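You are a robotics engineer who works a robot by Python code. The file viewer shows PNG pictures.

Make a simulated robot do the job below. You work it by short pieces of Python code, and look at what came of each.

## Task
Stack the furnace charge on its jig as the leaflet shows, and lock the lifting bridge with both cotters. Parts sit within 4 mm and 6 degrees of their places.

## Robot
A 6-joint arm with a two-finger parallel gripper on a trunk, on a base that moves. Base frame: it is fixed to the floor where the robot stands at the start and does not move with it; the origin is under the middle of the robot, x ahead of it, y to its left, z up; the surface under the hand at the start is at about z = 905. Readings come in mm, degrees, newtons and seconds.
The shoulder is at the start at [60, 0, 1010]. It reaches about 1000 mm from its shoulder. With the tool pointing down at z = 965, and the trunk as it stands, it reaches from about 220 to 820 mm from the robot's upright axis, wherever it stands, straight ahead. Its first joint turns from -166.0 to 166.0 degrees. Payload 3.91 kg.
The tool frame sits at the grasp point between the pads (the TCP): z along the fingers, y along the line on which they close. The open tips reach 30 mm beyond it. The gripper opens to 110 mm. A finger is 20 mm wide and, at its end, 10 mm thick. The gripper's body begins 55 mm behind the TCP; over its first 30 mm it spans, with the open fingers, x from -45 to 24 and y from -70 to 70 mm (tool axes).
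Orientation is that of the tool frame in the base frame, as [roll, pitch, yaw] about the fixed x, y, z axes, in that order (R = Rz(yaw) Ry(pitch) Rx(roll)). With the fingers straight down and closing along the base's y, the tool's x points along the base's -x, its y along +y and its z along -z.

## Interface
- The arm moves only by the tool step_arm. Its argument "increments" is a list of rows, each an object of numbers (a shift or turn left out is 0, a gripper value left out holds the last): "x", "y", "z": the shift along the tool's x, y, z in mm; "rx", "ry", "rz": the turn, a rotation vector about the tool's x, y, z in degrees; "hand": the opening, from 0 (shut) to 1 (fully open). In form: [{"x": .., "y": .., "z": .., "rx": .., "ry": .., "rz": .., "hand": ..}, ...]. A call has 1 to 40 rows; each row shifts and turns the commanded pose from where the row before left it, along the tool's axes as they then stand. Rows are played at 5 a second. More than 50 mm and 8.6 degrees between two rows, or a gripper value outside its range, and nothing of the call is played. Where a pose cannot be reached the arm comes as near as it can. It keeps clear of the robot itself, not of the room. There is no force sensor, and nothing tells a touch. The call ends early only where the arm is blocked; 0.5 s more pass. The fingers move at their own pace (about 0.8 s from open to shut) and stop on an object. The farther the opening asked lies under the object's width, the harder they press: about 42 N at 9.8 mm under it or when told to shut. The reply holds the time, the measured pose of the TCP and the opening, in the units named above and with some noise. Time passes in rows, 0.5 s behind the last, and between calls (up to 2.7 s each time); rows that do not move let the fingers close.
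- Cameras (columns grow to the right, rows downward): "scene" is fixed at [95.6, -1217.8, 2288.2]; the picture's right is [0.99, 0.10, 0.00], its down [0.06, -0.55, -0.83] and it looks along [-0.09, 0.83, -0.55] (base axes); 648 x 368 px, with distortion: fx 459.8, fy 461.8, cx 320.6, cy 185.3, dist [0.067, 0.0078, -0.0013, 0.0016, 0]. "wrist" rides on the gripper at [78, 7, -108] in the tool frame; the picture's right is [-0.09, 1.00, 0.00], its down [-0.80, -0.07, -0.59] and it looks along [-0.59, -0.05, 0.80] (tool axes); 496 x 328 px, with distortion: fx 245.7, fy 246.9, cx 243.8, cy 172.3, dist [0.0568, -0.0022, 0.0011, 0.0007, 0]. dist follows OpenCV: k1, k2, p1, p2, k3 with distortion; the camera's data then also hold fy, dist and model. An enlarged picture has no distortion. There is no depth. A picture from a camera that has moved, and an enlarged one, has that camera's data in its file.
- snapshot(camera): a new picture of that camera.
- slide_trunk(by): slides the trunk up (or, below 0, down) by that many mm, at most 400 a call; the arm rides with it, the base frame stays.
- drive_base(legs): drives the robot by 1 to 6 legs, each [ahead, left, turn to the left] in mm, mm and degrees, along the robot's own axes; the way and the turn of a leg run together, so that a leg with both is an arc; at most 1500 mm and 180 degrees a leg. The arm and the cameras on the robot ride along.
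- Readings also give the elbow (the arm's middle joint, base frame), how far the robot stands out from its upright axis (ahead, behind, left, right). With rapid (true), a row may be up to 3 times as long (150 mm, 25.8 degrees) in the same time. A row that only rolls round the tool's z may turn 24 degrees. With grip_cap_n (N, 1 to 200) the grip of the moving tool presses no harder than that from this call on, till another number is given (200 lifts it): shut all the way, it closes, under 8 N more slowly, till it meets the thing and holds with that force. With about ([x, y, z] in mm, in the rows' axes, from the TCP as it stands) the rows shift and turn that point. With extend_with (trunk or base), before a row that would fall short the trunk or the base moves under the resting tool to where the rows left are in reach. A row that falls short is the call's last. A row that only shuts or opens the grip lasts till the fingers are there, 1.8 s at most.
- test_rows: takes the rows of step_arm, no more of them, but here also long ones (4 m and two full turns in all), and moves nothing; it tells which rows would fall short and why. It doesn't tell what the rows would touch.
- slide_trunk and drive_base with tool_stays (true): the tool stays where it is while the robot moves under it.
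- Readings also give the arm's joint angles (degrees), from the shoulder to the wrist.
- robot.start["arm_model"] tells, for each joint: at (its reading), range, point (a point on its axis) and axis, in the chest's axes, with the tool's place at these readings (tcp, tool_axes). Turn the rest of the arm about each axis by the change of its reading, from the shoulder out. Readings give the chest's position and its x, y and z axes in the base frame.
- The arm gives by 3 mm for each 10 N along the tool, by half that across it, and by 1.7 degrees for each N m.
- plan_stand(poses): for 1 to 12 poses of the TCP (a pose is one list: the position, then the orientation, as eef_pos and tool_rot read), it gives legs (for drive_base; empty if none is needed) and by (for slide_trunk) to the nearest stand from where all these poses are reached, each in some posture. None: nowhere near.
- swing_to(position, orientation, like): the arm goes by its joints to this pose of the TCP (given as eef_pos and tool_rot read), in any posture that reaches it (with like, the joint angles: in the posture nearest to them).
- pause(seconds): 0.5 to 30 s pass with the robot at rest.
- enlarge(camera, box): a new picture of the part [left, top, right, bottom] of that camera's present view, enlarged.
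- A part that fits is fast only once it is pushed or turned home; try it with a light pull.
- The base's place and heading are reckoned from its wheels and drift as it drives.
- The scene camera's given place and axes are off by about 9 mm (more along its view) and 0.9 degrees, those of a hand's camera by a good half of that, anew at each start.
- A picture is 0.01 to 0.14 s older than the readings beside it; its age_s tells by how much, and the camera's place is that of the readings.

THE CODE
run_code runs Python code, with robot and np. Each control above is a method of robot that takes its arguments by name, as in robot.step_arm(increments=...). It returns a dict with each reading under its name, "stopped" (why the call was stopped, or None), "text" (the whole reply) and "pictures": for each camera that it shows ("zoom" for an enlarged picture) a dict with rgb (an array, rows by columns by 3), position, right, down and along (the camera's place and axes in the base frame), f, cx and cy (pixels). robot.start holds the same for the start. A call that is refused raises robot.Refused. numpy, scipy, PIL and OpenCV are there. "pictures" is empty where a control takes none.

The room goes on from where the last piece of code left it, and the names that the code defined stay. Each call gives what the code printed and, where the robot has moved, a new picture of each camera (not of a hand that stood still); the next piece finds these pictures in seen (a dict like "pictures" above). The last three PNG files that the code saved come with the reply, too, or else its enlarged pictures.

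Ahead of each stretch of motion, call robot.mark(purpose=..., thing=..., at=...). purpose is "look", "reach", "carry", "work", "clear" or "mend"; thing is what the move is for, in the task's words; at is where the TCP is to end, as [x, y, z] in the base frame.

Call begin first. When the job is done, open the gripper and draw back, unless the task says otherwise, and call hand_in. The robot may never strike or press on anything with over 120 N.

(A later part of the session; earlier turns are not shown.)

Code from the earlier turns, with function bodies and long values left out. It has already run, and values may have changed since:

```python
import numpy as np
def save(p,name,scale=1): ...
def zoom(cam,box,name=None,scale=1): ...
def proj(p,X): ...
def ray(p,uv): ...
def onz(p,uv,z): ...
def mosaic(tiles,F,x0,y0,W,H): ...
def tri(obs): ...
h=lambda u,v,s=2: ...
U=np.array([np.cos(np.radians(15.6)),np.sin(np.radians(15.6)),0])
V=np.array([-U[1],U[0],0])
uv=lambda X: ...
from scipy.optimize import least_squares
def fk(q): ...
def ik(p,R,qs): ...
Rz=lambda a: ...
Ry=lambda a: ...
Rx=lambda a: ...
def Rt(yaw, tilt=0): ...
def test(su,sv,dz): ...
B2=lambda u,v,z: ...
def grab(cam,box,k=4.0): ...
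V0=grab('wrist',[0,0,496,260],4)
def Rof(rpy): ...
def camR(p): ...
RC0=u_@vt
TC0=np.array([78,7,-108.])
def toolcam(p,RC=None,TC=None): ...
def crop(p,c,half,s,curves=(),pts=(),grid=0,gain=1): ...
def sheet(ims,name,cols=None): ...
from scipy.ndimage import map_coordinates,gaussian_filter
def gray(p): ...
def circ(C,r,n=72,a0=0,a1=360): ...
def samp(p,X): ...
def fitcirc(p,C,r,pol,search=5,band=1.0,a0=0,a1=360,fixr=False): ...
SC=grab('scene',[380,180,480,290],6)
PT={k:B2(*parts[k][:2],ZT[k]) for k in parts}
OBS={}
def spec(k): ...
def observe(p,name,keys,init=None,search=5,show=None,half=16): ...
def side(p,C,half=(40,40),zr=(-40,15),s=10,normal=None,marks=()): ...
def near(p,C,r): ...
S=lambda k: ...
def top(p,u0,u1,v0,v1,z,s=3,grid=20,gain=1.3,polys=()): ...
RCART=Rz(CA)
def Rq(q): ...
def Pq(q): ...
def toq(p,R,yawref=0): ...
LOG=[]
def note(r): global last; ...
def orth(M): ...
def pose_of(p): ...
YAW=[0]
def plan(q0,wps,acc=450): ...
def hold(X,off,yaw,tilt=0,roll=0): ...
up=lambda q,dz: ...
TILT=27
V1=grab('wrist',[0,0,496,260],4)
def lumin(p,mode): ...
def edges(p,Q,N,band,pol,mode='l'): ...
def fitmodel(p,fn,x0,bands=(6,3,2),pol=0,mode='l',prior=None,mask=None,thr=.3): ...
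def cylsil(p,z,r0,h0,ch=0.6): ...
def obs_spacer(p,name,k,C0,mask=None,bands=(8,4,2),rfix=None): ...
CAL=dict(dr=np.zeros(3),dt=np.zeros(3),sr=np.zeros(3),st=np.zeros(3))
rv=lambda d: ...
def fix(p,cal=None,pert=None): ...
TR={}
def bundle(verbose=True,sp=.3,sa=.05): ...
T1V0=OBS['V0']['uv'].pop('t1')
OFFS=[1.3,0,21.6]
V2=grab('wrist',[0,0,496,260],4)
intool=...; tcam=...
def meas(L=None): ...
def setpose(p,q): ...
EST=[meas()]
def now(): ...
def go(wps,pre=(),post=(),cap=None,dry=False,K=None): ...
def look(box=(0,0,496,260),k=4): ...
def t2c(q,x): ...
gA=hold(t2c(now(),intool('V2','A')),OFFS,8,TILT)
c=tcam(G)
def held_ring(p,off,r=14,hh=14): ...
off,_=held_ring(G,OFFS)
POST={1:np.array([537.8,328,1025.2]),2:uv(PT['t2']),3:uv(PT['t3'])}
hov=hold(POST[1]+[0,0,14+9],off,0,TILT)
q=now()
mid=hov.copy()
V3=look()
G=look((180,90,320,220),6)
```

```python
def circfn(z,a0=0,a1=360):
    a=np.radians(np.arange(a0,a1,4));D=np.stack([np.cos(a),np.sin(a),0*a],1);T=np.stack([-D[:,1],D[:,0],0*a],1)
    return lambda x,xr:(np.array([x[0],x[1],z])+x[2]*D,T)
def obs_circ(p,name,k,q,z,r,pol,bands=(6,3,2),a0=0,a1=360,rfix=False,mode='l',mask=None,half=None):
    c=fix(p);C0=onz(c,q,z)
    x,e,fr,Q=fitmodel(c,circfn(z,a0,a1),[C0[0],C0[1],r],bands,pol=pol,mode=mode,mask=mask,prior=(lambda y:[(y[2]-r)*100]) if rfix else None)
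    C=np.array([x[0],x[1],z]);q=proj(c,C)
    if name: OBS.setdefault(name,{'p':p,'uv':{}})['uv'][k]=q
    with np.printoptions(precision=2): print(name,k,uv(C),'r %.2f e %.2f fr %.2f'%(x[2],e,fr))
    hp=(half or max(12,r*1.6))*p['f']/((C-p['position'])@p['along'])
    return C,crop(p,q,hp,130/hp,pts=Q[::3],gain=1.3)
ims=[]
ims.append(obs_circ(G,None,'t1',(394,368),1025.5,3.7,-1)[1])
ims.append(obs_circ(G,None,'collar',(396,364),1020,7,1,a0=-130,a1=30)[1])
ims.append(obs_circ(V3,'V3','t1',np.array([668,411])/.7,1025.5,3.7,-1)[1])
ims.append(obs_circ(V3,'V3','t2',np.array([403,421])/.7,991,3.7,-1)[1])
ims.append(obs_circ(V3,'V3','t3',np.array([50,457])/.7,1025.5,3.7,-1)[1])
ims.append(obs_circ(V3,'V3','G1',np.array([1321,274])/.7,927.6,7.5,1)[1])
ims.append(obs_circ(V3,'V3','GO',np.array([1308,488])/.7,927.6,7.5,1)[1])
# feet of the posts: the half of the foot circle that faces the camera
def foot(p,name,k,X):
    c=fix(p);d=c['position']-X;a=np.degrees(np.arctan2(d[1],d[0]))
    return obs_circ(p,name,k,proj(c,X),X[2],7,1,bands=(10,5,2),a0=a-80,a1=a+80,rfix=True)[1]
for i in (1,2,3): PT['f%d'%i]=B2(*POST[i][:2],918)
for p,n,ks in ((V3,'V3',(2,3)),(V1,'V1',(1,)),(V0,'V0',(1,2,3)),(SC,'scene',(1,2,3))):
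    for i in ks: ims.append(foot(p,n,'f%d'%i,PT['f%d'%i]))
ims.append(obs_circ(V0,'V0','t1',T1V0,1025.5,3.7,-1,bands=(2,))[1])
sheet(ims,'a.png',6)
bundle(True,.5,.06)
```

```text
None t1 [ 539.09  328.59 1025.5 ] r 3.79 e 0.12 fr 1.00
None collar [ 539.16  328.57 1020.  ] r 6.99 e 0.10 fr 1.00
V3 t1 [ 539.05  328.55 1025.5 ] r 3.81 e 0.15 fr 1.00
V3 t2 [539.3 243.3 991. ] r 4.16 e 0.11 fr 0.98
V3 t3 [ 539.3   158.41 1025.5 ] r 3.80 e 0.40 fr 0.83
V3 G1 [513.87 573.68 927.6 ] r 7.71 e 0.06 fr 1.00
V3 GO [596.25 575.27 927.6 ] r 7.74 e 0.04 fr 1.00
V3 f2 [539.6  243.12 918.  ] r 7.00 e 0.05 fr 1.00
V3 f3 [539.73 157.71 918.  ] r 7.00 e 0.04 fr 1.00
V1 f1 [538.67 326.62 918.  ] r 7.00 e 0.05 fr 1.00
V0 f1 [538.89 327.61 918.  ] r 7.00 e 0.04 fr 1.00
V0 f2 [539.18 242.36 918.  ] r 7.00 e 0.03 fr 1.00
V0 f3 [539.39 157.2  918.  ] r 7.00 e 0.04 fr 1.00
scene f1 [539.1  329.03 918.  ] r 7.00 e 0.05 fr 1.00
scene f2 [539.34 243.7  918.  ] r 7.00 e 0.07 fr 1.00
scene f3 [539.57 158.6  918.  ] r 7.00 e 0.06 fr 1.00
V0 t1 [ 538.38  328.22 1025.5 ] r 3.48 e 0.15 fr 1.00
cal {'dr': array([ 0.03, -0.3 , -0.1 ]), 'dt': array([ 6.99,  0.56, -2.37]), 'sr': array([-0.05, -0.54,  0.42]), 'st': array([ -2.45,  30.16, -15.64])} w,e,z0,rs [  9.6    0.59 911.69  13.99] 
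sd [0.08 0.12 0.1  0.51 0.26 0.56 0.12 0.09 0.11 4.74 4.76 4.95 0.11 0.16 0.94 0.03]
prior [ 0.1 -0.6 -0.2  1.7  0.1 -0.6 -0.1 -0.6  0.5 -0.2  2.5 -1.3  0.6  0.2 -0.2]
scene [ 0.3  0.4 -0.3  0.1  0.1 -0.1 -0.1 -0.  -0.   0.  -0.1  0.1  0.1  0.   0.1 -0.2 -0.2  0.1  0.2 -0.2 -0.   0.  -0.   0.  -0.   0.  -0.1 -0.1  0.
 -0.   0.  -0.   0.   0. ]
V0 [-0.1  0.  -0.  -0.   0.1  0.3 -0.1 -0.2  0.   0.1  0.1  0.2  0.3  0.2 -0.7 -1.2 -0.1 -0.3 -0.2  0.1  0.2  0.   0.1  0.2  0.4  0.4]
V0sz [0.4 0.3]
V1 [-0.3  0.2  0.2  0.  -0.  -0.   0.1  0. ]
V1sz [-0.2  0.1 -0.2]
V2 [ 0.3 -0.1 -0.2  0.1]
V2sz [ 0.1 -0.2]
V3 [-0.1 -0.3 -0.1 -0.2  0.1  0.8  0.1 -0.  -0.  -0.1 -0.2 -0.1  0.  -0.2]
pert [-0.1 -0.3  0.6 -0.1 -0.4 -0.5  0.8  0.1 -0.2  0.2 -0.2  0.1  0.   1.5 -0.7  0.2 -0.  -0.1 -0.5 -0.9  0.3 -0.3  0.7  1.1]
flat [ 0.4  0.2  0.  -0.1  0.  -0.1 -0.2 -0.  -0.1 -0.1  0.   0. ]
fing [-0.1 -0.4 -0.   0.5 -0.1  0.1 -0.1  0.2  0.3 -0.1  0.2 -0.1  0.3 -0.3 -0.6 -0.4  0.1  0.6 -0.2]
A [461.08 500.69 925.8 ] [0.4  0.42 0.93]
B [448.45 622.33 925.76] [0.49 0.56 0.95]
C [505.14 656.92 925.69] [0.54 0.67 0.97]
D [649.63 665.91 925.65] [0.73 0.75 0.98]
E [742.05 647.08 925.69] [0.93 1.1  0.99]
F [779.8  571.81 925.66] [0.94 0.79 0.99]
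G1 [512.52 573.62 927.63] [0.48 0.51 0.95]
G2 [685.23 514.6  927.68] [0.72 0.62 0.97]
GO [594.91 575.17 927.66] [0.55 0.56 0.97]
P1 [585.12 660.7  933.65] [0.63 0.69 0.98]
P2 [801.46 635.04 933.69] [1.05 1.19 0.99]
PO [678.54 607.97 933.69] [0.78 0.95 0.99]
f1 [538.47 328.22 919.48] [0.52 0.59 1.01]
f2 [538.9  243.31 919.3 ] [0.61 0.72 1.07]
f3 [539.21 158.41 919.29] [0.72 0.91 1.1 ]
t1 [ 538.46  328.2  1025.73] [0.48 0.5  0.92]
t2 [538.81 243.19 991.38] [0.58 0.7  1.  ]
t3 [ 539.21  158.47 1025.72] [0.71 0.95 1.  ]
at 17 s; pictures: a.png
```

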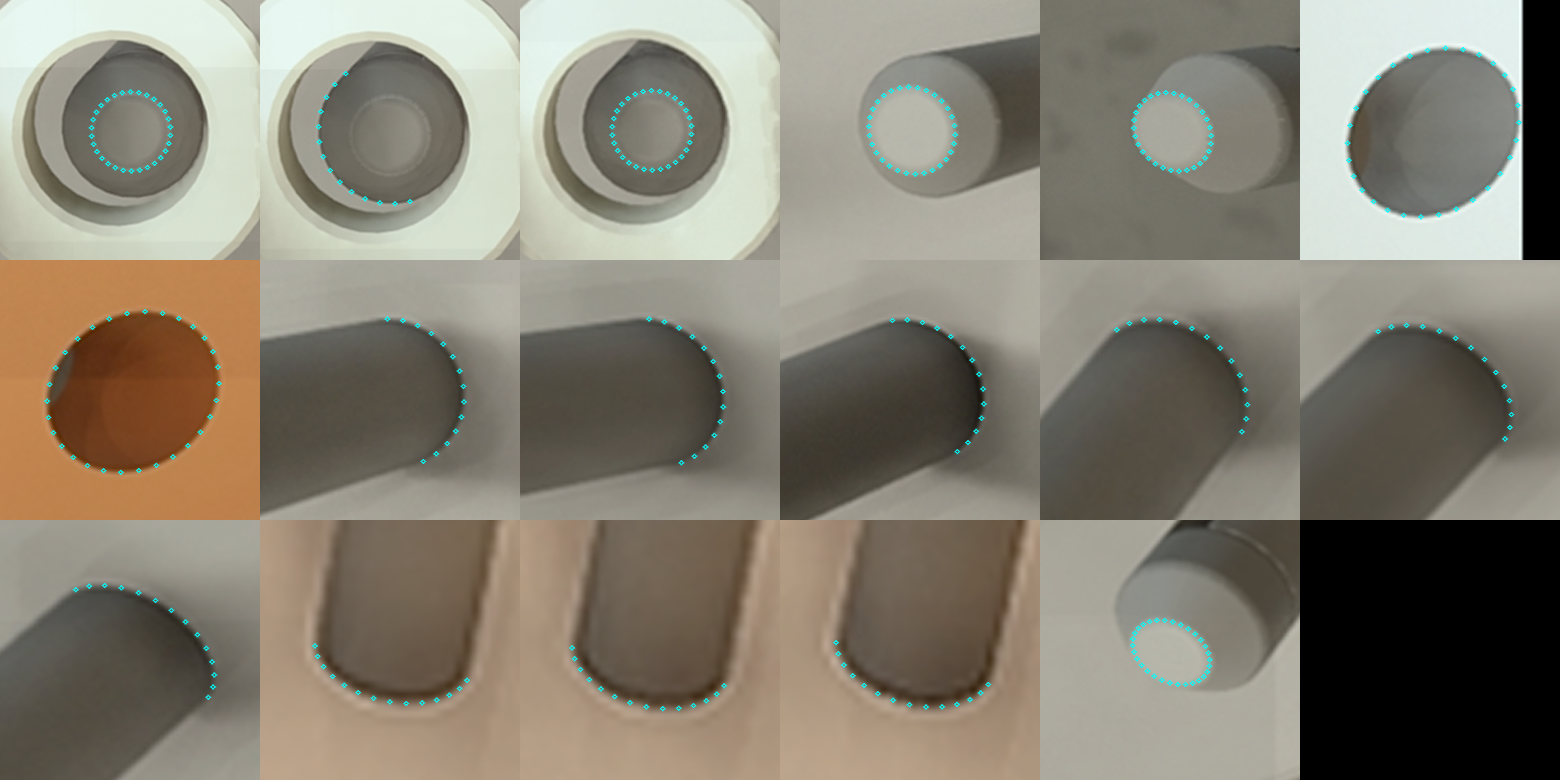

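```python
ZB=919.4;ZTOP={1:1025.7,2:991.4,3:1025.7}
POST={i:uv(PT['t%d'%i]) for i in(1,2,3)}
c=tcam(G);offA=c['position']+ray(c,(384,368))*np.linalg.norm(off-(TC0+[7.27,.77,-2.35]));print(off,offA,proj(c,off))
C,_=obs_circ(G,None,'t1',(394,368),ZTOP[1],3.7,-1)
tg=uv(C)
a=hold([tg[0],tg[1],ZTOP[1]+14+2],offA,0,TILT);b=hold([tg[0],tg[1],ZTOP[1]+14-12],offA,0,TILT);e=hold([tg[0],tg[1],ZB+14+.4],offA,0,TILT)
print(a-now())
robot.mark(purpose='carry',thing='first spacer',at=list(Pq(e)))
r=go([(a,40,2,None),(b,45,3,None),(up(e,10),110,3,None),(e,35,0,None)])
G=look((180,90,320,220),6);save(G,'a.png')
zoom('scene',[400,205,480,270],'b.png',2)
```

```text
[ 1.9 -0.1 22.1] [ 2.1  0.3 22.4] [380.7 371. ]
None t1 [ 539.04  328.62 1025.7 ] r 3.78 e 0.11 fr 1.00
[ 2.2  0.1 -7.2 -0.1 -0.1 -0.1]
t 19.4 aim [551.05 328.35 952.83   0.    27.     0.  ] read-aim [ 0.57 -0.73  0.23 -0.44 -0.26  0.1 ] grip 26.3 j [-6. 48.  0. 84.  3. 74.  5.]
at 19 s; pictures: scene, wrist, a.png, b.png
```

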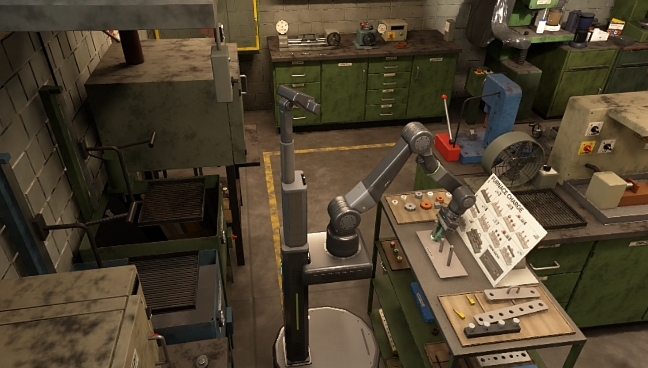

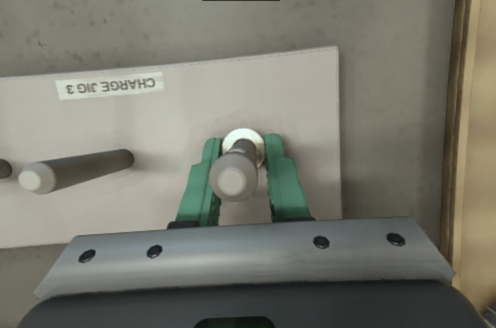

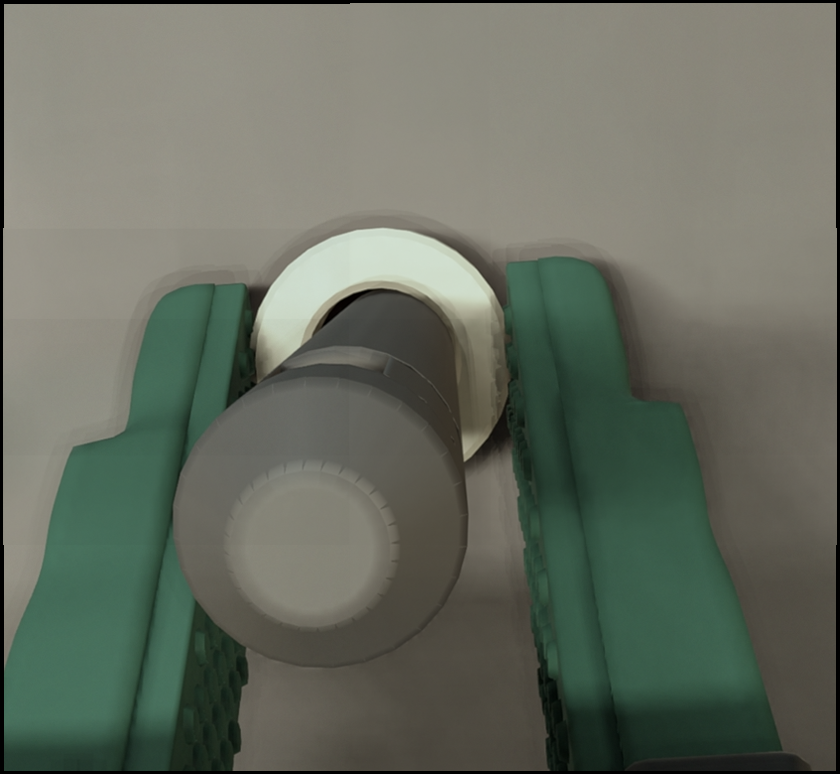

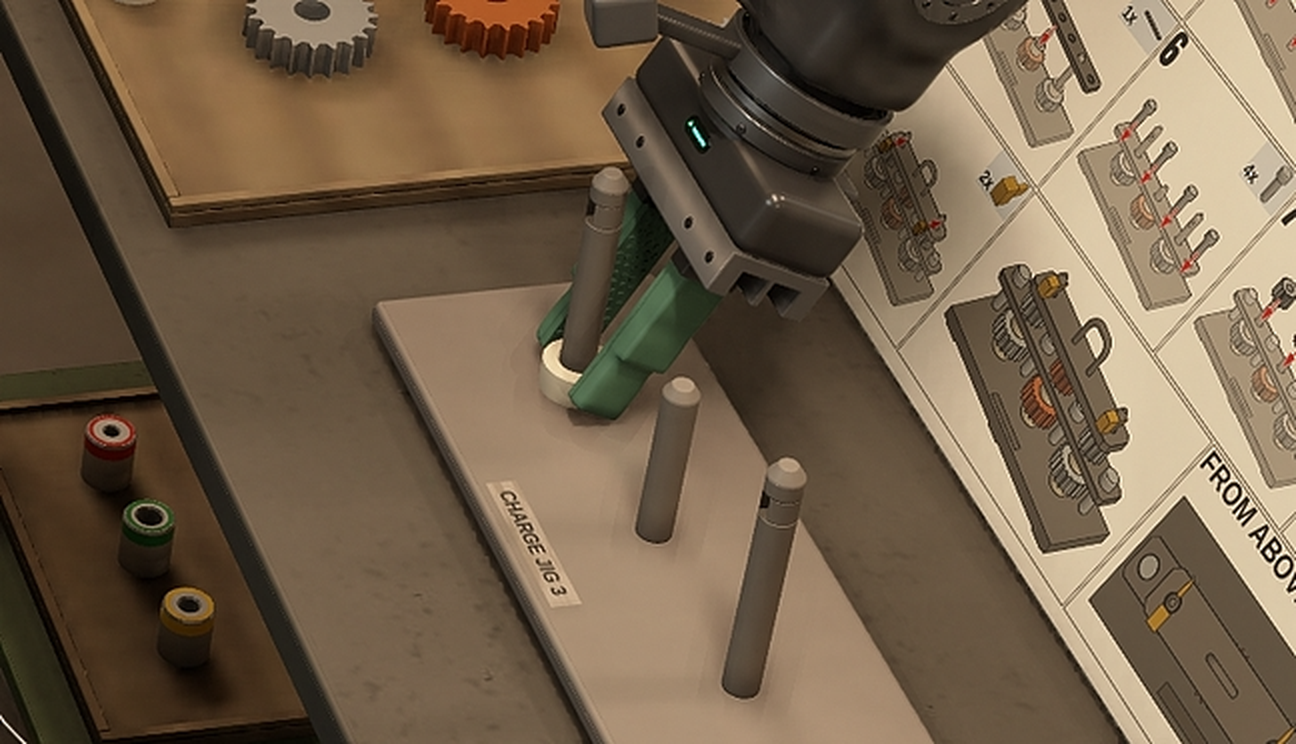

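```python
C,_=obs_circ(G,None,'t1',(313,543),ZTOP[1],3.8,-1,bands=(12,6,3))
def box_of(X,half):
    s=robot.snapshot(camera='wrist')['pictures']['wrist'];s=setpose(dict(s,cam='wrist'),now());c=fix(s)
    q=proj(c,RCART@np.asarray(X,float));hp=half*c['f']/((RCART@np.asarray(X,float)-c['position'])@c['along'])+8
    return (q[0]-hp,q[1]-hp,q[0]+hp,q[1]+hp)
def see_spacer(k):
    p=look(box_of(uv(PT[k]),30),6);c=fix(p)
    x,e,fr,Q=fitmodel(c,cylsil(c,PT[k][2],14,14,0.8),[PT[k][0],PT[k][1],14],(25,10,4,2),pol=-1,mode='b')
    C=c['position']+(np.array([x[0],x[1],PT[k][2]])-c['position'])*14/x[2]
    with np.printoptions(precision=2): print(k,'seen',uv(C),'map',uv(PT[k]),'e %.2f fr %.2f'%(e,fr))
    sheet([crop(p,proj(c,C),250,1,pts=Q[::3])],'a.png')
    return uv(C),e,fr
def release(w): 
    r=robot.step_arm(increments=[{'hand':w/110}]);note(r);return r
q=now()
robot.mark(purpose='clear',thing='first spacer',at=list(Pq(up(q,112))))
release(40)
gB=hold(uv(PT['B']),OFFS,12,TILT)
robot.mark(purpose='reach',thing='second spacer',at=list(Pq(gB)))
r=go([(up(q,140),200,28,None),(up(gB,95),220,70,None),(up(gB,24),120,0,None)])
XB,e,fr=see_spacer('B')
zoom('scene',[400,205,480,270],'b.png',1)
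```

```text
None t1 [ 538.67  328.84 1025.7 ] r 3.81 e 0.88 fr 0.51
t 24.7 aim [459.18 624.61 968.41  12.    27.     0.  ] read-aim [ 1.45 -1.02  0.68 -0.12 -0.23  0.17] grip 40.1 j [-42.  47.   0.  82.  14.  75.  24.]
B seen [447.45 622.41 926.06] map [448.45 622.33 925.76] e 0.14 fr 1.00
at 25 s; pictures: scene, wrist, a.png, b.png
```

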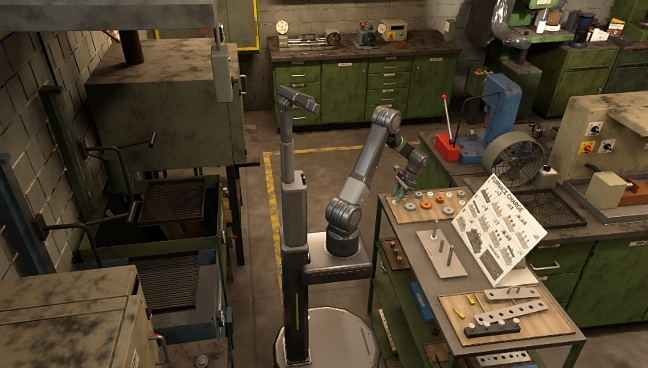

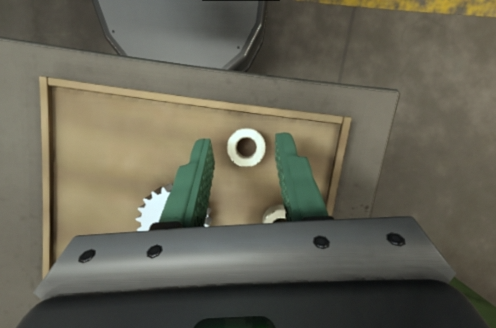

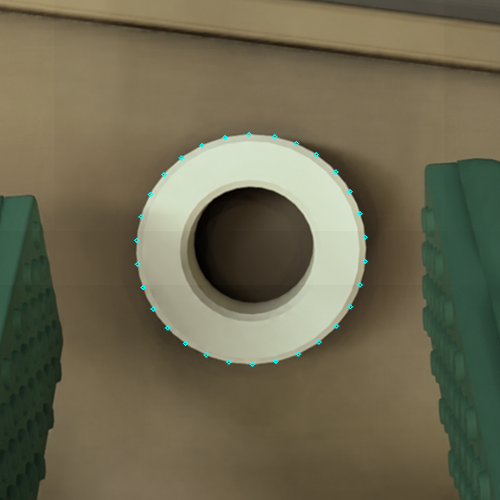

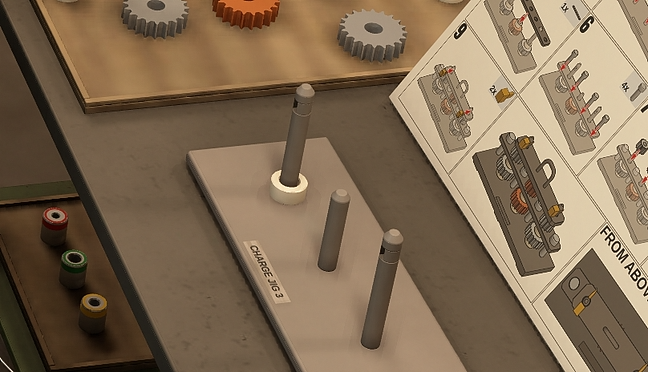

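```python
def carry_to(i,off,hh,yaw,tilt,thing,zend,clear=18,gap=9,lift=70,vmax=220):
    """held part (top centre at tool point off, height hh) to a hover over post i"""
    hov=hold([POST[i][0],POST[i][1],ZTOP[i]+hh+gap],off,yaw,tilt);q=now()
    robot.mark(purpose='carry',thing=thing,at=list(Pq(hold([POST[i][0],POST[i][1],zend+hh],off,yaw,tilt))))
    zf=hold([0,0,1025.7+hh+clear],off,yaw,tilt)[2]
    w=[(up(q,lift),vmax,55,None)]
    m1=hov.copy();m1[1]=hov[1]+(POST[1][1]+55-POST[i][1]);m1[2]=zf
    fr=(m1[1]-q[1])/(hov[1]-q[1]);m1[0]=q[0]+(hov[0]-q[0])*min(1,fr+.15);m1[3]=q[3]+(hov[3]-q[3])*fr
    w.append((m1,vmax,45,None))
    m2=hov.copy();m2[2]=zf+2;m2[1]+=6
    if i>1: w.append((m2,vmax,30,None))
    w.append((hov,120,0,None))
    return go(w)
def see_post(i,off,hh):
    p=look(box_of(POST[i],26),6);c=fix(p)
    C,rr,e,fr=fitcirc(c,RCART@POST[i],3.8 if i!=2 else 4.1,-1,3.5,.6)
    C,im=obs_circ(p,None,'t%d'%i,proj(c,C),ZTOP[i],3.8 if i!=2 else 4.1,-1,bands=(4,2))
    Cs=RCART@t2c(now(),off)
    with np.printoptions(precision=2): print('post',uv(C),'part',uv(Cs),'off by',(uv(C)-uv(Cs))[:2])
    sheet([crop(p,proj(c,C),230,1.2,curves=[proj(c,circ(C,3.8)),proj(c,circ(Cs,7.7)),proj(c,circ(Cs-[0,0,hh],7.7))])],'a.png')
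    return uv(C)
def slide_on(i,tg,off,hh,zend,yaw,tilt,thing,lead=.4):
    P=lambda z:hold([tg[0],tg[1],z+hh],off,yaw,tilt)
    robot.mark(purpose='carry',thing=thing,at=list(Pq(P(zend))))
    w=[(P(ZTOP[i]+2),40,2,None),(P(ZTOP[i]-10),45,3,None)]
    if ZTOP[i]-10>zend+16: w.append((P(zend+8),110,3,None))
    w.append((P(zend+lead),35,0,None))
    return go(w)
gB=hold([XB[0],XB[1],(XB[2]+PT['B'][2])/2],OFFS,12,TILT)
r=go([(gB,60,0,None)],post=[{'hand':0}])
G=look((190,100,310,210),6);offB,Q=held_ring(G,OFFS)
assert 25<r['grip_width']<28.5 and np.linalg.norm(offB-OFFS)<3
r=carry_to(2,offB,14,0,TILT,'second spacer',ZB)
tg=see_post(2,offB,14)
```

```text
t 26.9 aim [458.17 624.69 944.57  12.    27.     0.  ] read-aim [-0.01  0.7   0.66  0.1   0.08 -0.09] grip 26.4 j [-42.  49.   0.  82.  14.  73.  23.]
held [ 0.57 -0.2  21.72] e 0.26 fr 0.63
t 30.9 aim [ 549.18  243.39 1033.5     0.     27.      0.  ] read-aim [ 1.05  1.78 -0.73  0.12  0.22 -0.12] grip 26.4 j [ 3. 42.  0. 81. -2. 84. -3.]
None t2 [538.34 243.42 991.4 ] r 4.29 e 0.19 fr 1.00
post [538.34 243.42 991.4 ] part [ 539.4   244.22 1013.99] off by [-1.06 -0.8 ]
at 31 s; pictures: scene, wrist, a.png
```

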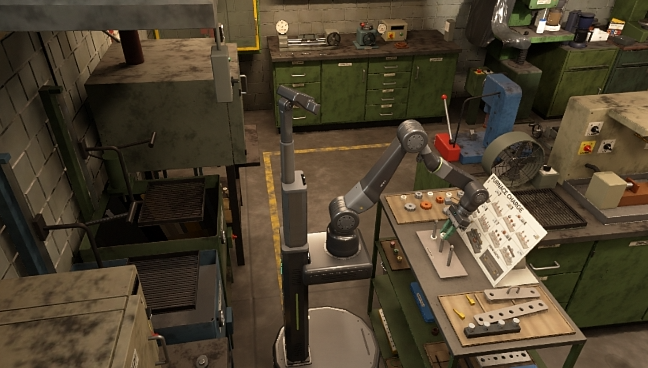

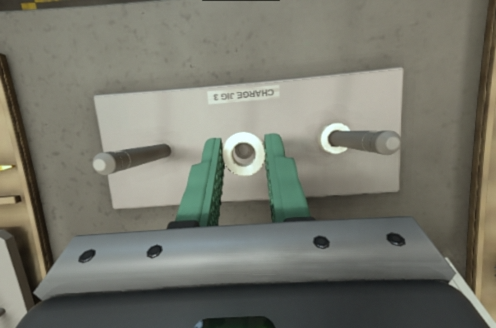

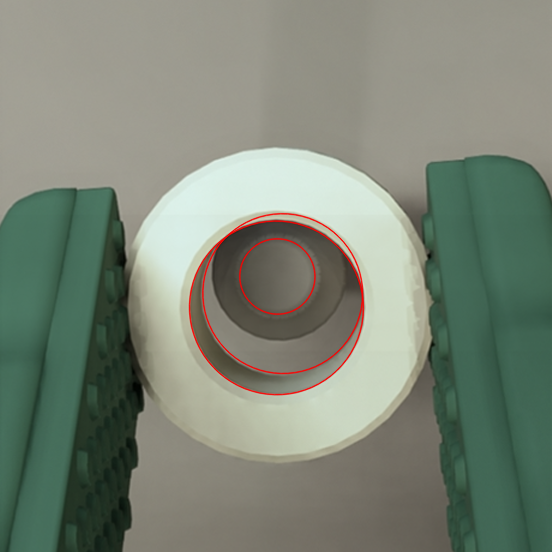

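```python
r=slide_on(2,tg,offB,14,ZB,0,TILT,'second spacer')
G=look((190,100,310,210),6);save(G,'b.png',.6)
q=now();assert abs(r['grip_width']-26.4)<1 and abs(meas()[2]-LOG[-1]['aim'][2])<2.5
robot.mark(purpose='clear',thing='second spacer',at=list(Pq(up(q,120))))
release(40)
gC=hold(uv(PT['C']),OFFS,62,TILT)
robot.mark(purpose='reach',thing='third spacer',at=list(Pq(gC)))
w1=up(q,135);w2=up(gC,110);w2[1]-=15;w2[3]-=4
r=go([(w1,200,30,None),(w2,220,75,None),(up(gC,24),120,0,None)])
XC,e,fr=see_spacer('C')
zoom('scene',[400,205,480,270],'c.png',1)
```

```text
t 32.5 aim [548.71 243.62 952.9    0.    27.     0.  ] read-aim [ 0.16  0.58 -0.32 -0.06 -0.12  0.32] grip 26.5 j [ 3. 49.  0. 84. -1. 74. -2.]
t 38.1 aim [510.29 666.61 968.34  62.    27.     0.  ] read-aim [ 1.12 -2.58 -2.13 -0.22  0.29  0.01] grip 40.3 j [-49.  54.   0.  71.  -6.  82. -10.]
C seen [504.58 657.32 926.32] map [505.14 656.92 925.69] e 0.12 fr 1.00
at 38 s; pictures: scene, wrist, b.png, a.png, c.png
```

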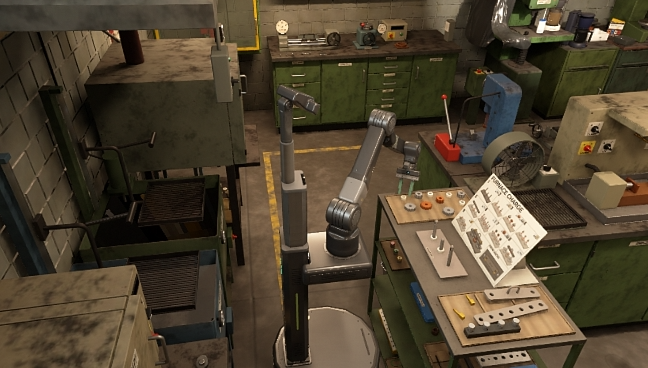

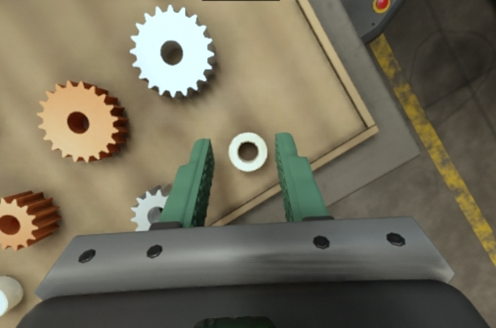

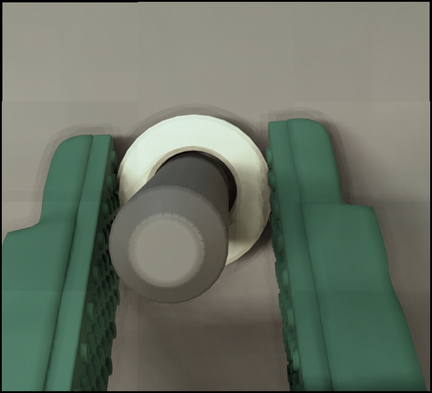

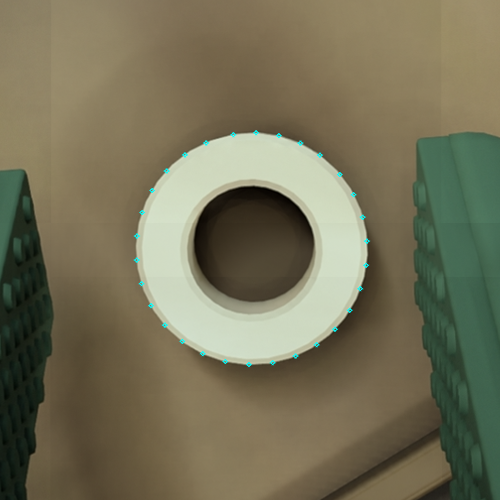

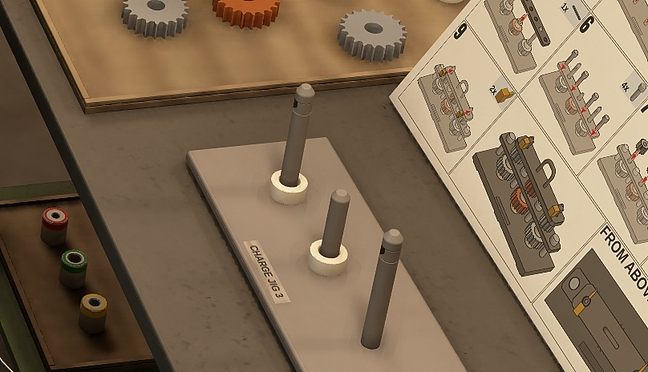

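```python
V4=look()
def teeth(p,X,r,ns=range(10,30)):
    c=fix(p);a=np.radians(np.arange(0,360,1.));P=RCART@np.asarray(X)+r*(np.cos(a)[:,None]*U+np.sin(a)[:,None]*V)
    q=proj(c,P);rgb=np.asarray(p['rgb'],float)
    col=np.stack([map_coordinates(rgb[...,k],[q[:,1],q[:,0]],order=1) for k in range(3)],1)
    Pi=RCART@np.asarray(X)+(r-5)*(np.cos(a)[:,None]*U+np.sin(a)[:,None]*V);qi=proj(c,Pi)
    ci=np.stack([map_coordinates(rgb[...,k],[qi[:,1],qi[:,0]],order=1) for k in range(3)],1)
    s=np.exp(-(np.linalg.norm(col-ci,axis=1)/20)**2);s-=s.mean()
    F_=[(s*np.exp(1j*n*a)).mean() for n in ns];j=int(np.argmax(np.abs(F_)));n=list(ns)[j]
    return n,round((np.degrees(np.angle(F_[j]))/n)%(360/n),1),round(abs(F_[j]),2)
for n,p,ks in (('V4',V4,('G1','GO')),('V0',V0,('G1','GO','G2','P1')),('SC',SC,('G1','GO','G2','P1','PO','P2'))):
    for k in ks:
        X=uv(PT[k])
        if n!='SC':
            C,_=obs_circ(p,n,k,proj(fix(p),PT[k]),PT[k][2],7.7,1,bands=(10,4,2));X=uv(C)
        print(n,k,teeth(p,X,26.8 if k[0]=='G' else 18.3))
ims=[top(fix(V4),470,640,530,620,927.6,6,10,1.0)]
sheet(ims,'b.png')
gC=hold([XC[0],XC[1],(XC[2]+PT['C'][2])/2],OFFS,62,TILT)
r=go([(gC,60,0,None)],post=[{'hand':0}])
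G=look((190,100,310,210),6);offC,Q=held_ring(G,OFFS)
assert 25<r['grip_width']<28.5 and np.linalg.norm(offC-OFFS)<3
r=carry_to(3,offC,14,0,TILT,'third spacer',ZB)
tg=see_post(3,offC,14)
```

```text
V4 G1 [512.2  573.91 927.63] r 7.76 e 0.05 fr 1.00
V4 G1 (20, np.float64(1.6), np.float64(0.19))
V4 GO [594.94 575.68 927.66] r 7.77 e 0.05 fr 1.00
V4 GO (20, np.float64(9.9), np.float64(0.22))
V0 G1 [512.38 573.8  927.63] r 7.70 e 0.04 fr 1.00
V0 G1 (20, np.float64(1.5), np.float64(0.17))
V0 GO [594.7  575.4  927.66] r 7.68 e 0.05 fr 1.00
V0 GO (20, np.float64(9.7), np.float64(0.17))
V0 G2 [684.83 514.95 927.68] r 7.63 e 0.03 fr 1.00
V0 G2 (20, np.float64(15.3), np.float64(0.15))
V0 P1 [584.9  660.87 933.65] r 7.72 e 0.05 fr 1.00
V0 P1 (14, np.float64(0.3), np.float64(0.23))
SC G1 (20, np.float64(1.5), np.float64(0.11))
SC GO (20, np.float64(9.8), np.float64(0.07))
SC G2 (20, np.float64(15.4), np.float64(0.11))
SC P1 (14, np.float64(25.6), np.float64(0.12))
SC PO (14, np.float64(11.8), np.float64(0.08))
SC P2 (14, np.float64(11.0), np.float64(0.15))
t 40.3 aim [509.73 667.   944.66  62.    27.     0.  ] read-aim [ 1.27  0.82  1.96  0.13  0.05 -0.09] grip 26.7 j [-50.  56.   0.  71.  -6.  80. -10.]
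held [ 2.41 -0.1  23.63] e 0.15 fr 0.70
t 44.6 aim [ 552.09  158.57 1068.66    0.     27.      0.  ] read-aim [ 0.18  3.27 -2.24  0.41 -0.07  0.3 ] grip 26.7 j [ 12.  41.   0.  76.  -5.  89. -11.]
None t3 [ 539.48  157.35 1025.7 ] r 3.38 e 0.82 fr 0.58
post [ 539.48  157.35 1025.7 ] part [ 539.33  160.46 1047.35] off by [ 0.14 -3.1 ]
at 45 s; pictures: scene, wrist, b.png, a.png
```

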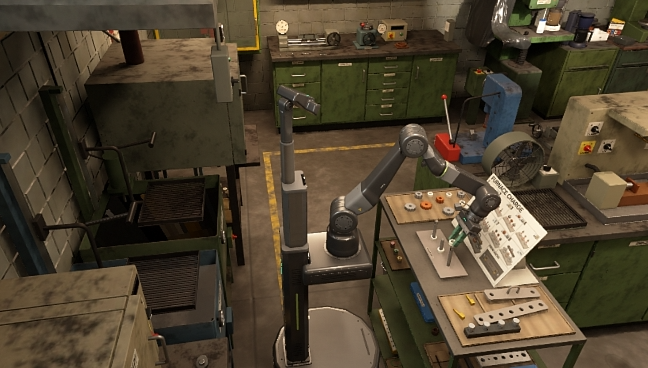

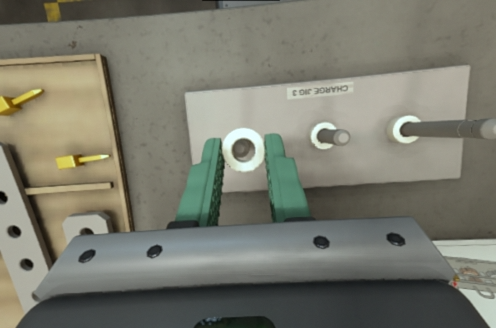

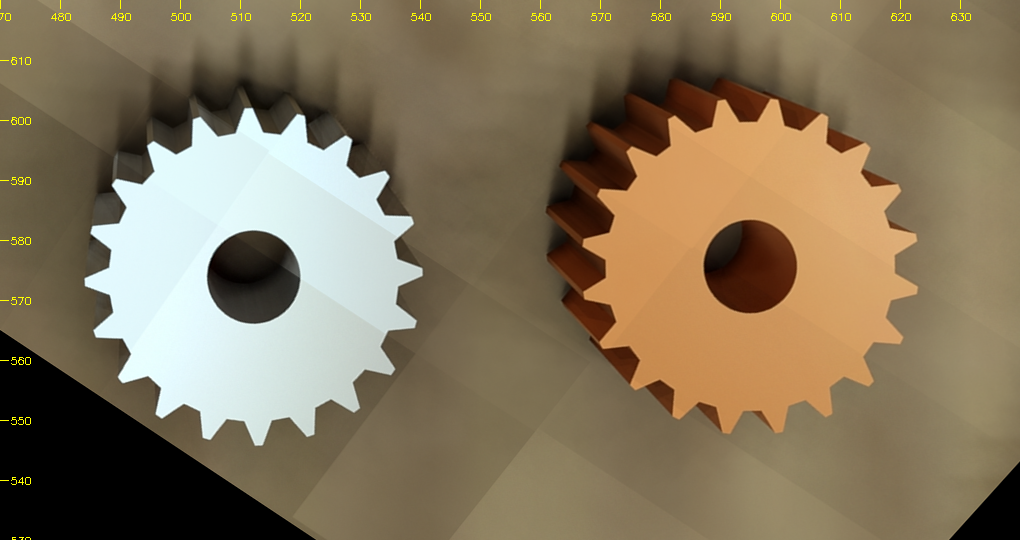

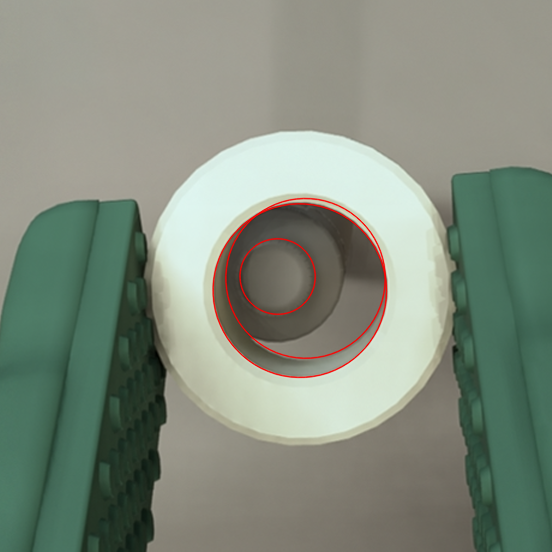

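```python
V5=look()
def held_check(r,w):
    assert abs(r['grip_width']-w)<1.2 and abs(meas()[2]-LOG[-1]['aim'][2])<3
r=slide_on(3,tg,offC,14,ZB,0,TILT,'third spacer')
G=look((190,100,310,210),6);save(G,'b.png',.6)
V6=look()
q=now();held_check(r,26.6)
robot.mark(purpose='clear',thing='third spacer',at=list(Pq(up(q,120))))
release(40)
OFFG=[2.6,0,20.0]
gG=hold(uv(PT['G1']),OFFG,10.5,TILT)
robot.mark(purpose='reach',thing='first grey gear',at=list(Pq(gG)))
w1=up(q,142);w2=up(gG,140);w2[1]-=110;w3=up(gG,70)
r=go([(w1,200,28,None),(w2,220,70,70),(w3,220,40,None),(up(gG,26),120,0,None)])
def see_gear(k,hh=16,rr=28):
    p=look(box_of(uv(PT[k]),rr+10),6);c=fix(p)
    C,r_,e,fr=fitcirc(c,PT[k],7.7,1,5,.8)
    C,im=obs_circ(p,None,k,proj(c,C),PT[k][2],7.7,1,bands=(4,2))
    print('map',uv(PT[k]),teeth(p,uv(C),rr-1.5))
    sheet([crop(p,proj(c,C),330,.75,curves=[proj(c,circ(C,7.7)),proj(c,circ(C,rr))])],'a.png')
    return uv(C)
X=see_gear('G1')
zoom('scene',[400,205,480,270],'c.png',1)
```

```text
t 46.5 aim [552.36 157.45 953.76   0.    27.     0.  ] read-aim [ 0.34 -0.63  0.42 -0.11  0.17  0.5 ] grip 26.7 j [ 13.  51.   0.  79.  -5.  76. -10.]
t 51.8 aim [523.72 575.7  970.27  10.5   27.     0.  ] read-aim [ 1.53  1.25 -2.47 -0.19 -0.04 -0.35] grip 70.0 j [-34.  50.   0.  76.  10.  79.  19.]
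None G1 [512.53 573.36 927.63] r 7.82 e 0.04 fr 1.00
map [512.5 573.6 927.6] (20, np.float64(1.9), np.float64(0.15))
at 52 s; pictures: scene, wrist, b.png, a.png, c.png
```

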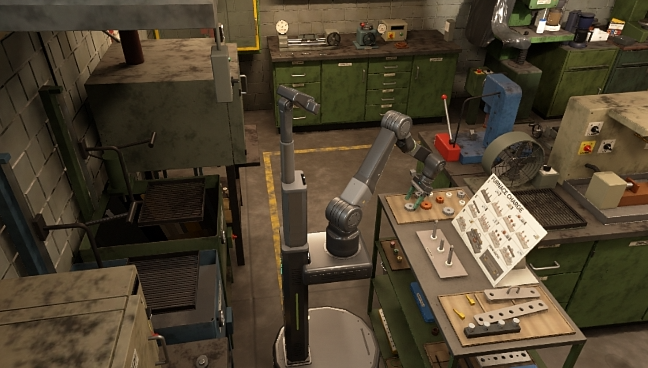

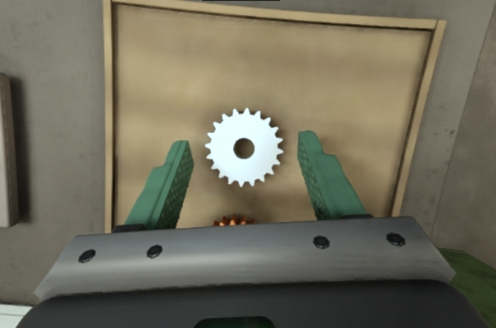

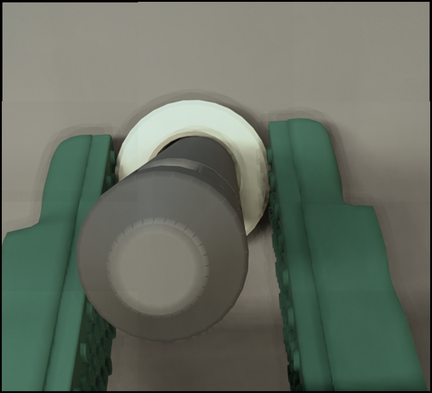

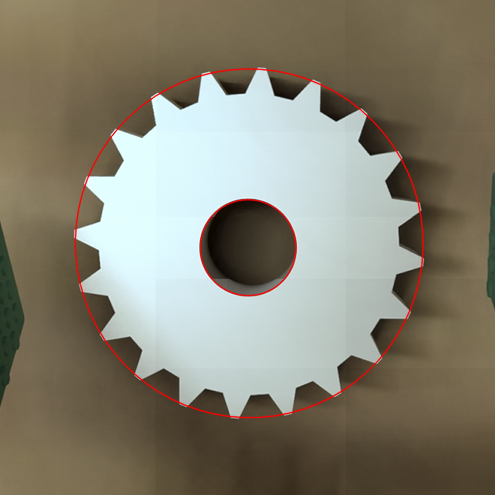

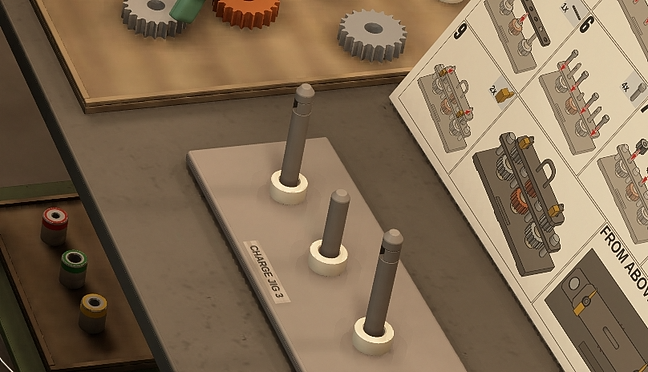

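```python
def held_bore(off,rb=7.74,name='c.png'):
    q=now();p=look(box_of(t2c(q,off),22),6);c=fix(p);C0=RCART@t2c(q,off)
    C,r_,e,fr=fitcirc(c,C0,rb,1,4,.8)
    x,e,fr,Q=fitmodel(c,circfn(C0[2]),[C[0],C[1],rb],(4,2),pol=1)
    k=1+(rb/x[2]-1)*.7
    C=c['position']+(np.array([x[0],x[1],C0[2]])-c['position'])*k
    o=Rq(q).T@(C-Pq(q))
    with np.printoptions(precision=2): print('held',o,'r %.2f e %.2f fr %.2f'%(x[2],e,fr))
    return o
gG=hold(X+[0,0,1.0],OFFG,10.7,TILT)
r=go([(gG,60,0,None)],post=[{'hand':0}],cap=200)
offG=held_bore(OFFG);wG=r['grip_width']
assert 52<wG<57 and np.linalg.norm(offG-OFFG)<3.5
r=carry_to(1,offG,16,0,TILT,'first grey gear',ZB+14)
tg=see_post(1,offG,16)
```

```text
t 53.8 aim [523.72 575.48 945.27  10.7   27.     0.  ] read-aim [ 0.67 -0.53  0.05 -0.28  0.09 -0.06] grip 53.1 j [-34.  52.   0.  77.  11.  76.  18.]
held [ 2.85 -0.04 20.21] r 7.73 e 0.06 fr 1.00
t 56.8 aim [ 550.17  328.24 1067.42    0.     27.      0.  ] read-aim [-1.   -1.26  1.66  0.25  0.    0.05] grip 53.1 j [-6. 38.  0. 81.  2. 89.  5.]
None t1 [ 538.65  329.28 1025.7 ] r 3.62 e 0.50 fr 0.73
post [ 538.65  329.28 1025.7 ] part [ 537.86  327.42 1051.69] off by [0.79 1.86]
at 57 s; pictures: scene, wrist, a.png
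```

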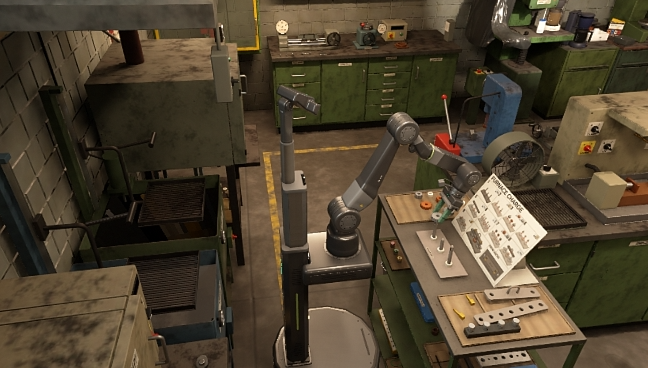

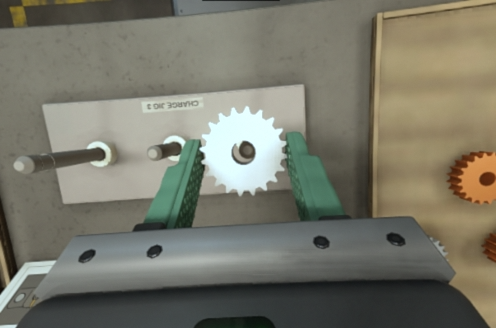

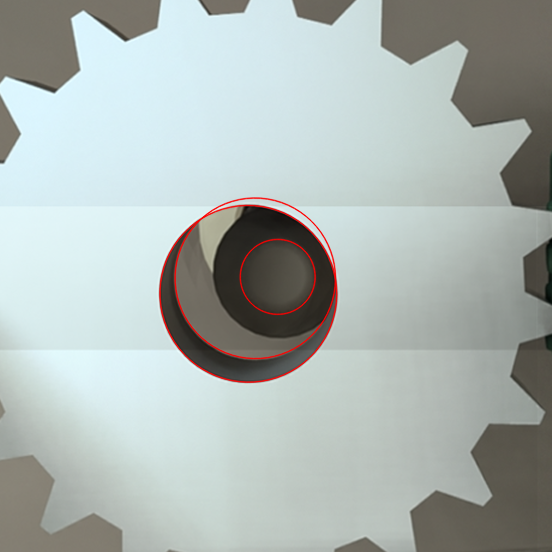

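```python
r=slide_on(1,tg,offG,16,ZB+14,0,TILT,'first grey gear')
G=look((170,90,330,220),4);save(G,'b.png',.8)
q=now();held_check(r,wG)
robot.mark(purpose='clear',thing='first grey gear',at=list(Pq(up(q,100))))
release(69)
gG=hold(uv(PT['GO']),OFFG,.8,TILT)
robot.mark(purpose='reach',thing='orange gear',at=list(Pq(gG)))
w1=up(q,126);w2=up(gG,100);w2[1]-=30
r=go([(w1,200,28,None),(w2,220,65,None),(up(gG,26),120,0,None)])
X=see_gear('GO')
zoom('scene',[400,205,480,270],'c.png',1)
```

```text
t 58.8 aim [550.36 329.32 966.52   0.    27.     0.  ] read-aim [ 0.53  0.21 -0.08 -0.26 -0.07 -0.01] grip 53.1 j [-6. 47.  0. 84.  3. 76.  5.]
t 63.9 aim [606.31 575.33 970.3    0.8   27.     0.  ] read-aim [-0.91 -0.01 -3.33  0.12  0.12 -0.06] grip 69.5 j [-28.  56.   0.  62.  12.  86.  24.]
None GO [595.82 575.14 927.66] r 7.85 e 0.04 fr 1.00
map [594.9 575.2 927.7] (20, np.float64(9.7), np.float64(0.19))
at 64 s; pictures: scene, wrist, b.png, a.png, c.png
```

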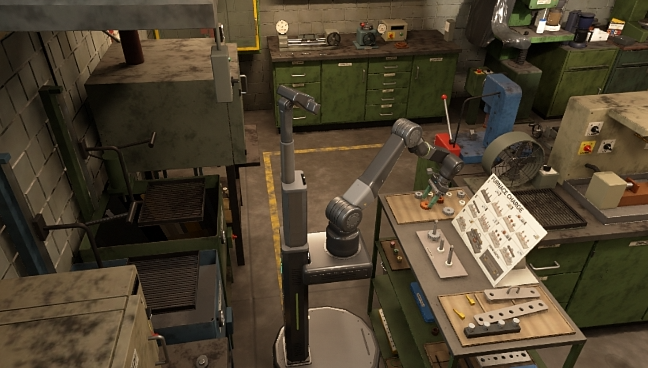

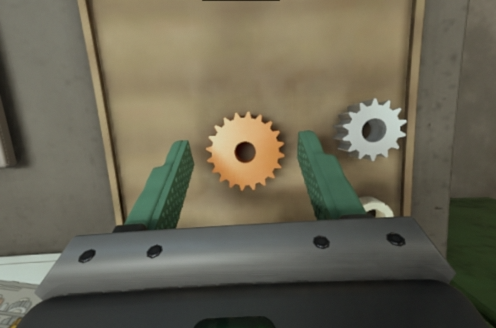

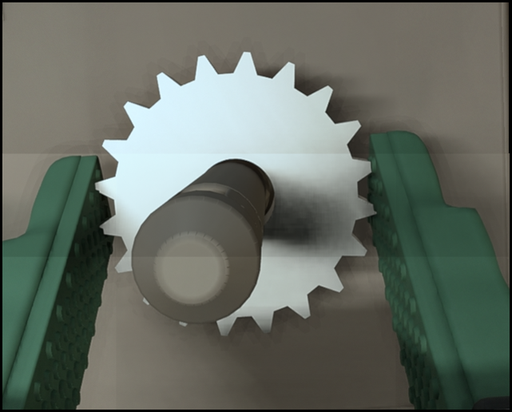

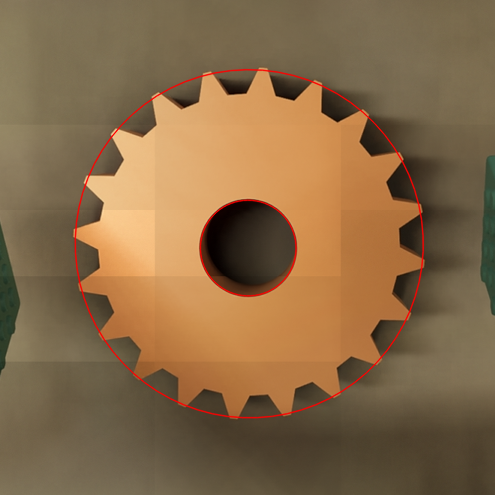

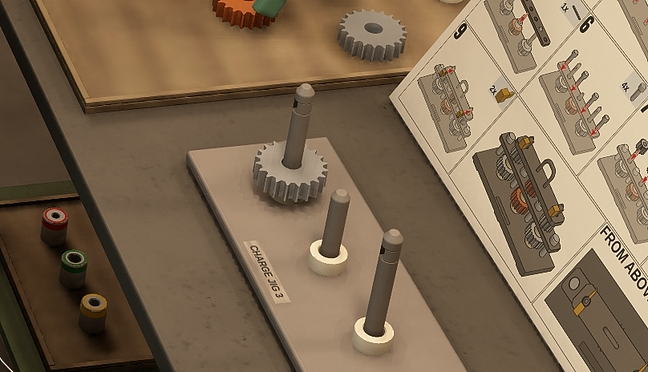

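```python
def TT(q): T=np.eye(4);T[:3,:3]=Rq(q);T[:3,3]=Pq(q);return T
def measL(L):
    R=orth(L['cR'])@RC0.T;return .5*(toq(L['cp']-R@TC0,R,L['aim'][3] if 'aim' in L else 0)+toq(L['p'],L['R'],L['aim'][3] if 'aim' in L else 0))
est=measL(LOG[2]);chain=[np.eye(4)];ms=[est];T=np.eye(4);E0=est.copy()
for L in LOG[3:]:
    if 'aim' in L:
        T=T@np.linalg.inv(TT(est))@TT(L['aim']);K=.3 if np.linalg.norm((L['aim']-est)[:3])<130 else .6
        est=L['aim']+K*(measL(L)-L['aim'])
    chain.append(T.copy());ms.append(measL(L))
print(est-now())
def res(x):
    C0=TT(E0+x[:6]);o=[]
    for T,m in zip(chain,ms):
        C=C0@T;o.append(m-toq(C[:3,3],C[:3,:3],m[3])-np.r_[0,0,0,x[6:9]])
    return np.array(o)
s=least_squares(lambda x:(res(x)/[.7,.7,.7,.15,.15,.15]).ravel(),np.zeros(9))
with np.printoptions(precision=2):
    print(s.x)
    for m,rr in zip(ms,res(s.x)): print(m.round(0),rr)
    C=TT(E0+s.x[:6])@chain[-1];print('commanded now',toq(C[:3,3],C[:3,:3]),now())
```

```text
[0. 0. 0. 0. 0. 0.]
[ 1.32  0.94  0.55 -0.09 -0.26  0.16 -0.03  0.12  0.12]
[471. 502. 966.   8.  27.  -0.] [-1.32 -0.94 -0.55  0.12  0.13 -0.28]
[472. 502. 945.   8.  27.   0.] [-0.98 -0.59 -0.69 -0.06 -0.21  0.02]
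[ 548.  328. 1068.    0.   27.    0.] [-1.85 -0.34  0.87  0.29  0.11 -0.07]
[552. 328. 953.  -0.  27.   0.] [-1.25 -1.18  0.53 -0.25 -0.18 -0.03]
[552. 328. 953.  -0.  27.   0.] [-1.19 -0.79  0.3  -0.15 -0.22 -0.04]
[461. 624. 969.  12.  27.   0.] [-0.25 -1.72  1.37 -0.04 -0.24  0.1 ]
[458. 625. 945.  12.  27.  -0.] [-0.85 -0.55  1.76  0.1  -0.06 -0.06]
[ 550.  245. 1033.    0.   27.   -0.] [-0.14  0.48 -0.22  0.15  0.13 -0.12]
[549. 244. 953.  -0.  27.   0.] [-0.62  0.41 -0.24  0.05 -0.08  0.24]
[550. 245. 953.  -0.  27.   0.] [ 0.15  1.49 -0.22 -0.01  0.07  0.21]
[511. 664. 966.  62.  27.   0.] [ 0.51 -2.6  -1.1  -0.11  0.11  0.08]
[511. 668. 947.  62.  27.  -0.] [ 1.25 -0.76  1.71  0.1   0.04 -0.02]
[ 552.  162. 1066.    0.   27.    0.] [ 0.1   1.97 -1.64  0.32  0.01  0.13]
[553. 157. 954.  -0.  27.   1.] [ 0.06  0.26 -0.33  0.04  0.2   0.51]
[554. 157. 955.  -0.  27.  -0.] [ 1.37  0.09  0.12 -0.23 -0.18 -0.16]
[525. 577. 968.  10.  27.  -0.] [ 1.69  1.9  -1.15 -0.05 -0.01 -0.16]
[524. 575. 945.  10.  27.  -0.] [ 1.68  0.9  -0.11 -0.25  0.1  -0.08]
[ 549.  327. 1069.    0.   27.    0.] [ 0.02 -0.15  1.22  0.18  0.05 -0.02]
[551. 330. 966.  -0.  27.  -0.] [ 0.64  0.7   0.47 -0.18 -0.02 -0.05]
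[552. 330. 967.  -0.  27.  -0.] [ 1.33  0.94  0.55 -0.15  0.11 -0.11]
[605. 575. 967.   1.  27.  -0.] [-0.34  0.47 -2.63  0.12  0.15 -0.1 ]
commanded now [605.73 574.85 969.61   0.83  26.85  -0.08] [605.76 575.32 968.31   0.87  27.07  -0.04]
at 64 s; pictures: none, as the robot has not moved
```

```python
gG=hold(X+[0,0,1.0],OFFG,.7,TILT)
r=go([(gG,60,0,None)],post=[{'hand':0}])
offG=held_bore(OFFG);wG=r['grip_width']
assert 52<wG<57 and np.linalg.norm(offG-OFFG)<3.5
r=carry_to(2,offG,16,0,TILT,'orange gear',ZB+14,clear=20)
tg=see_post(2,offG,16)
```

```text
t 66.1 aim [607.22 575.28 945.3    0.7   27.     0.  ] read-aim [-1.64 -0.9  -0.19 -0.13 -0.17  0.14] grip 54.1 j [-28.  58.   0.  62.  12.  84.  24.]
held [ 2.51 -0.04 19.53] r 7.77 e 0.06 fr 1.00
t 69.8 aim [ 549.92  243.23 1032.67    0.     27.      0.  ] read-aim [ 1.54 -0.56 -0.22 -0.18 -0.09 -0.12] grip 54.1 j [ 3. 42.  0. 81. -2. 84. -3.]
None t2 [537.95 243.66 991.4 ] r 4.09 e 0.44 fr 0.63
post [537.95 243.66 991.4 ] part [ 539.75  242.85 1016.26] off by [-1.8   0.81]
at 70 s; pictures: scene, wrist, a.png
```

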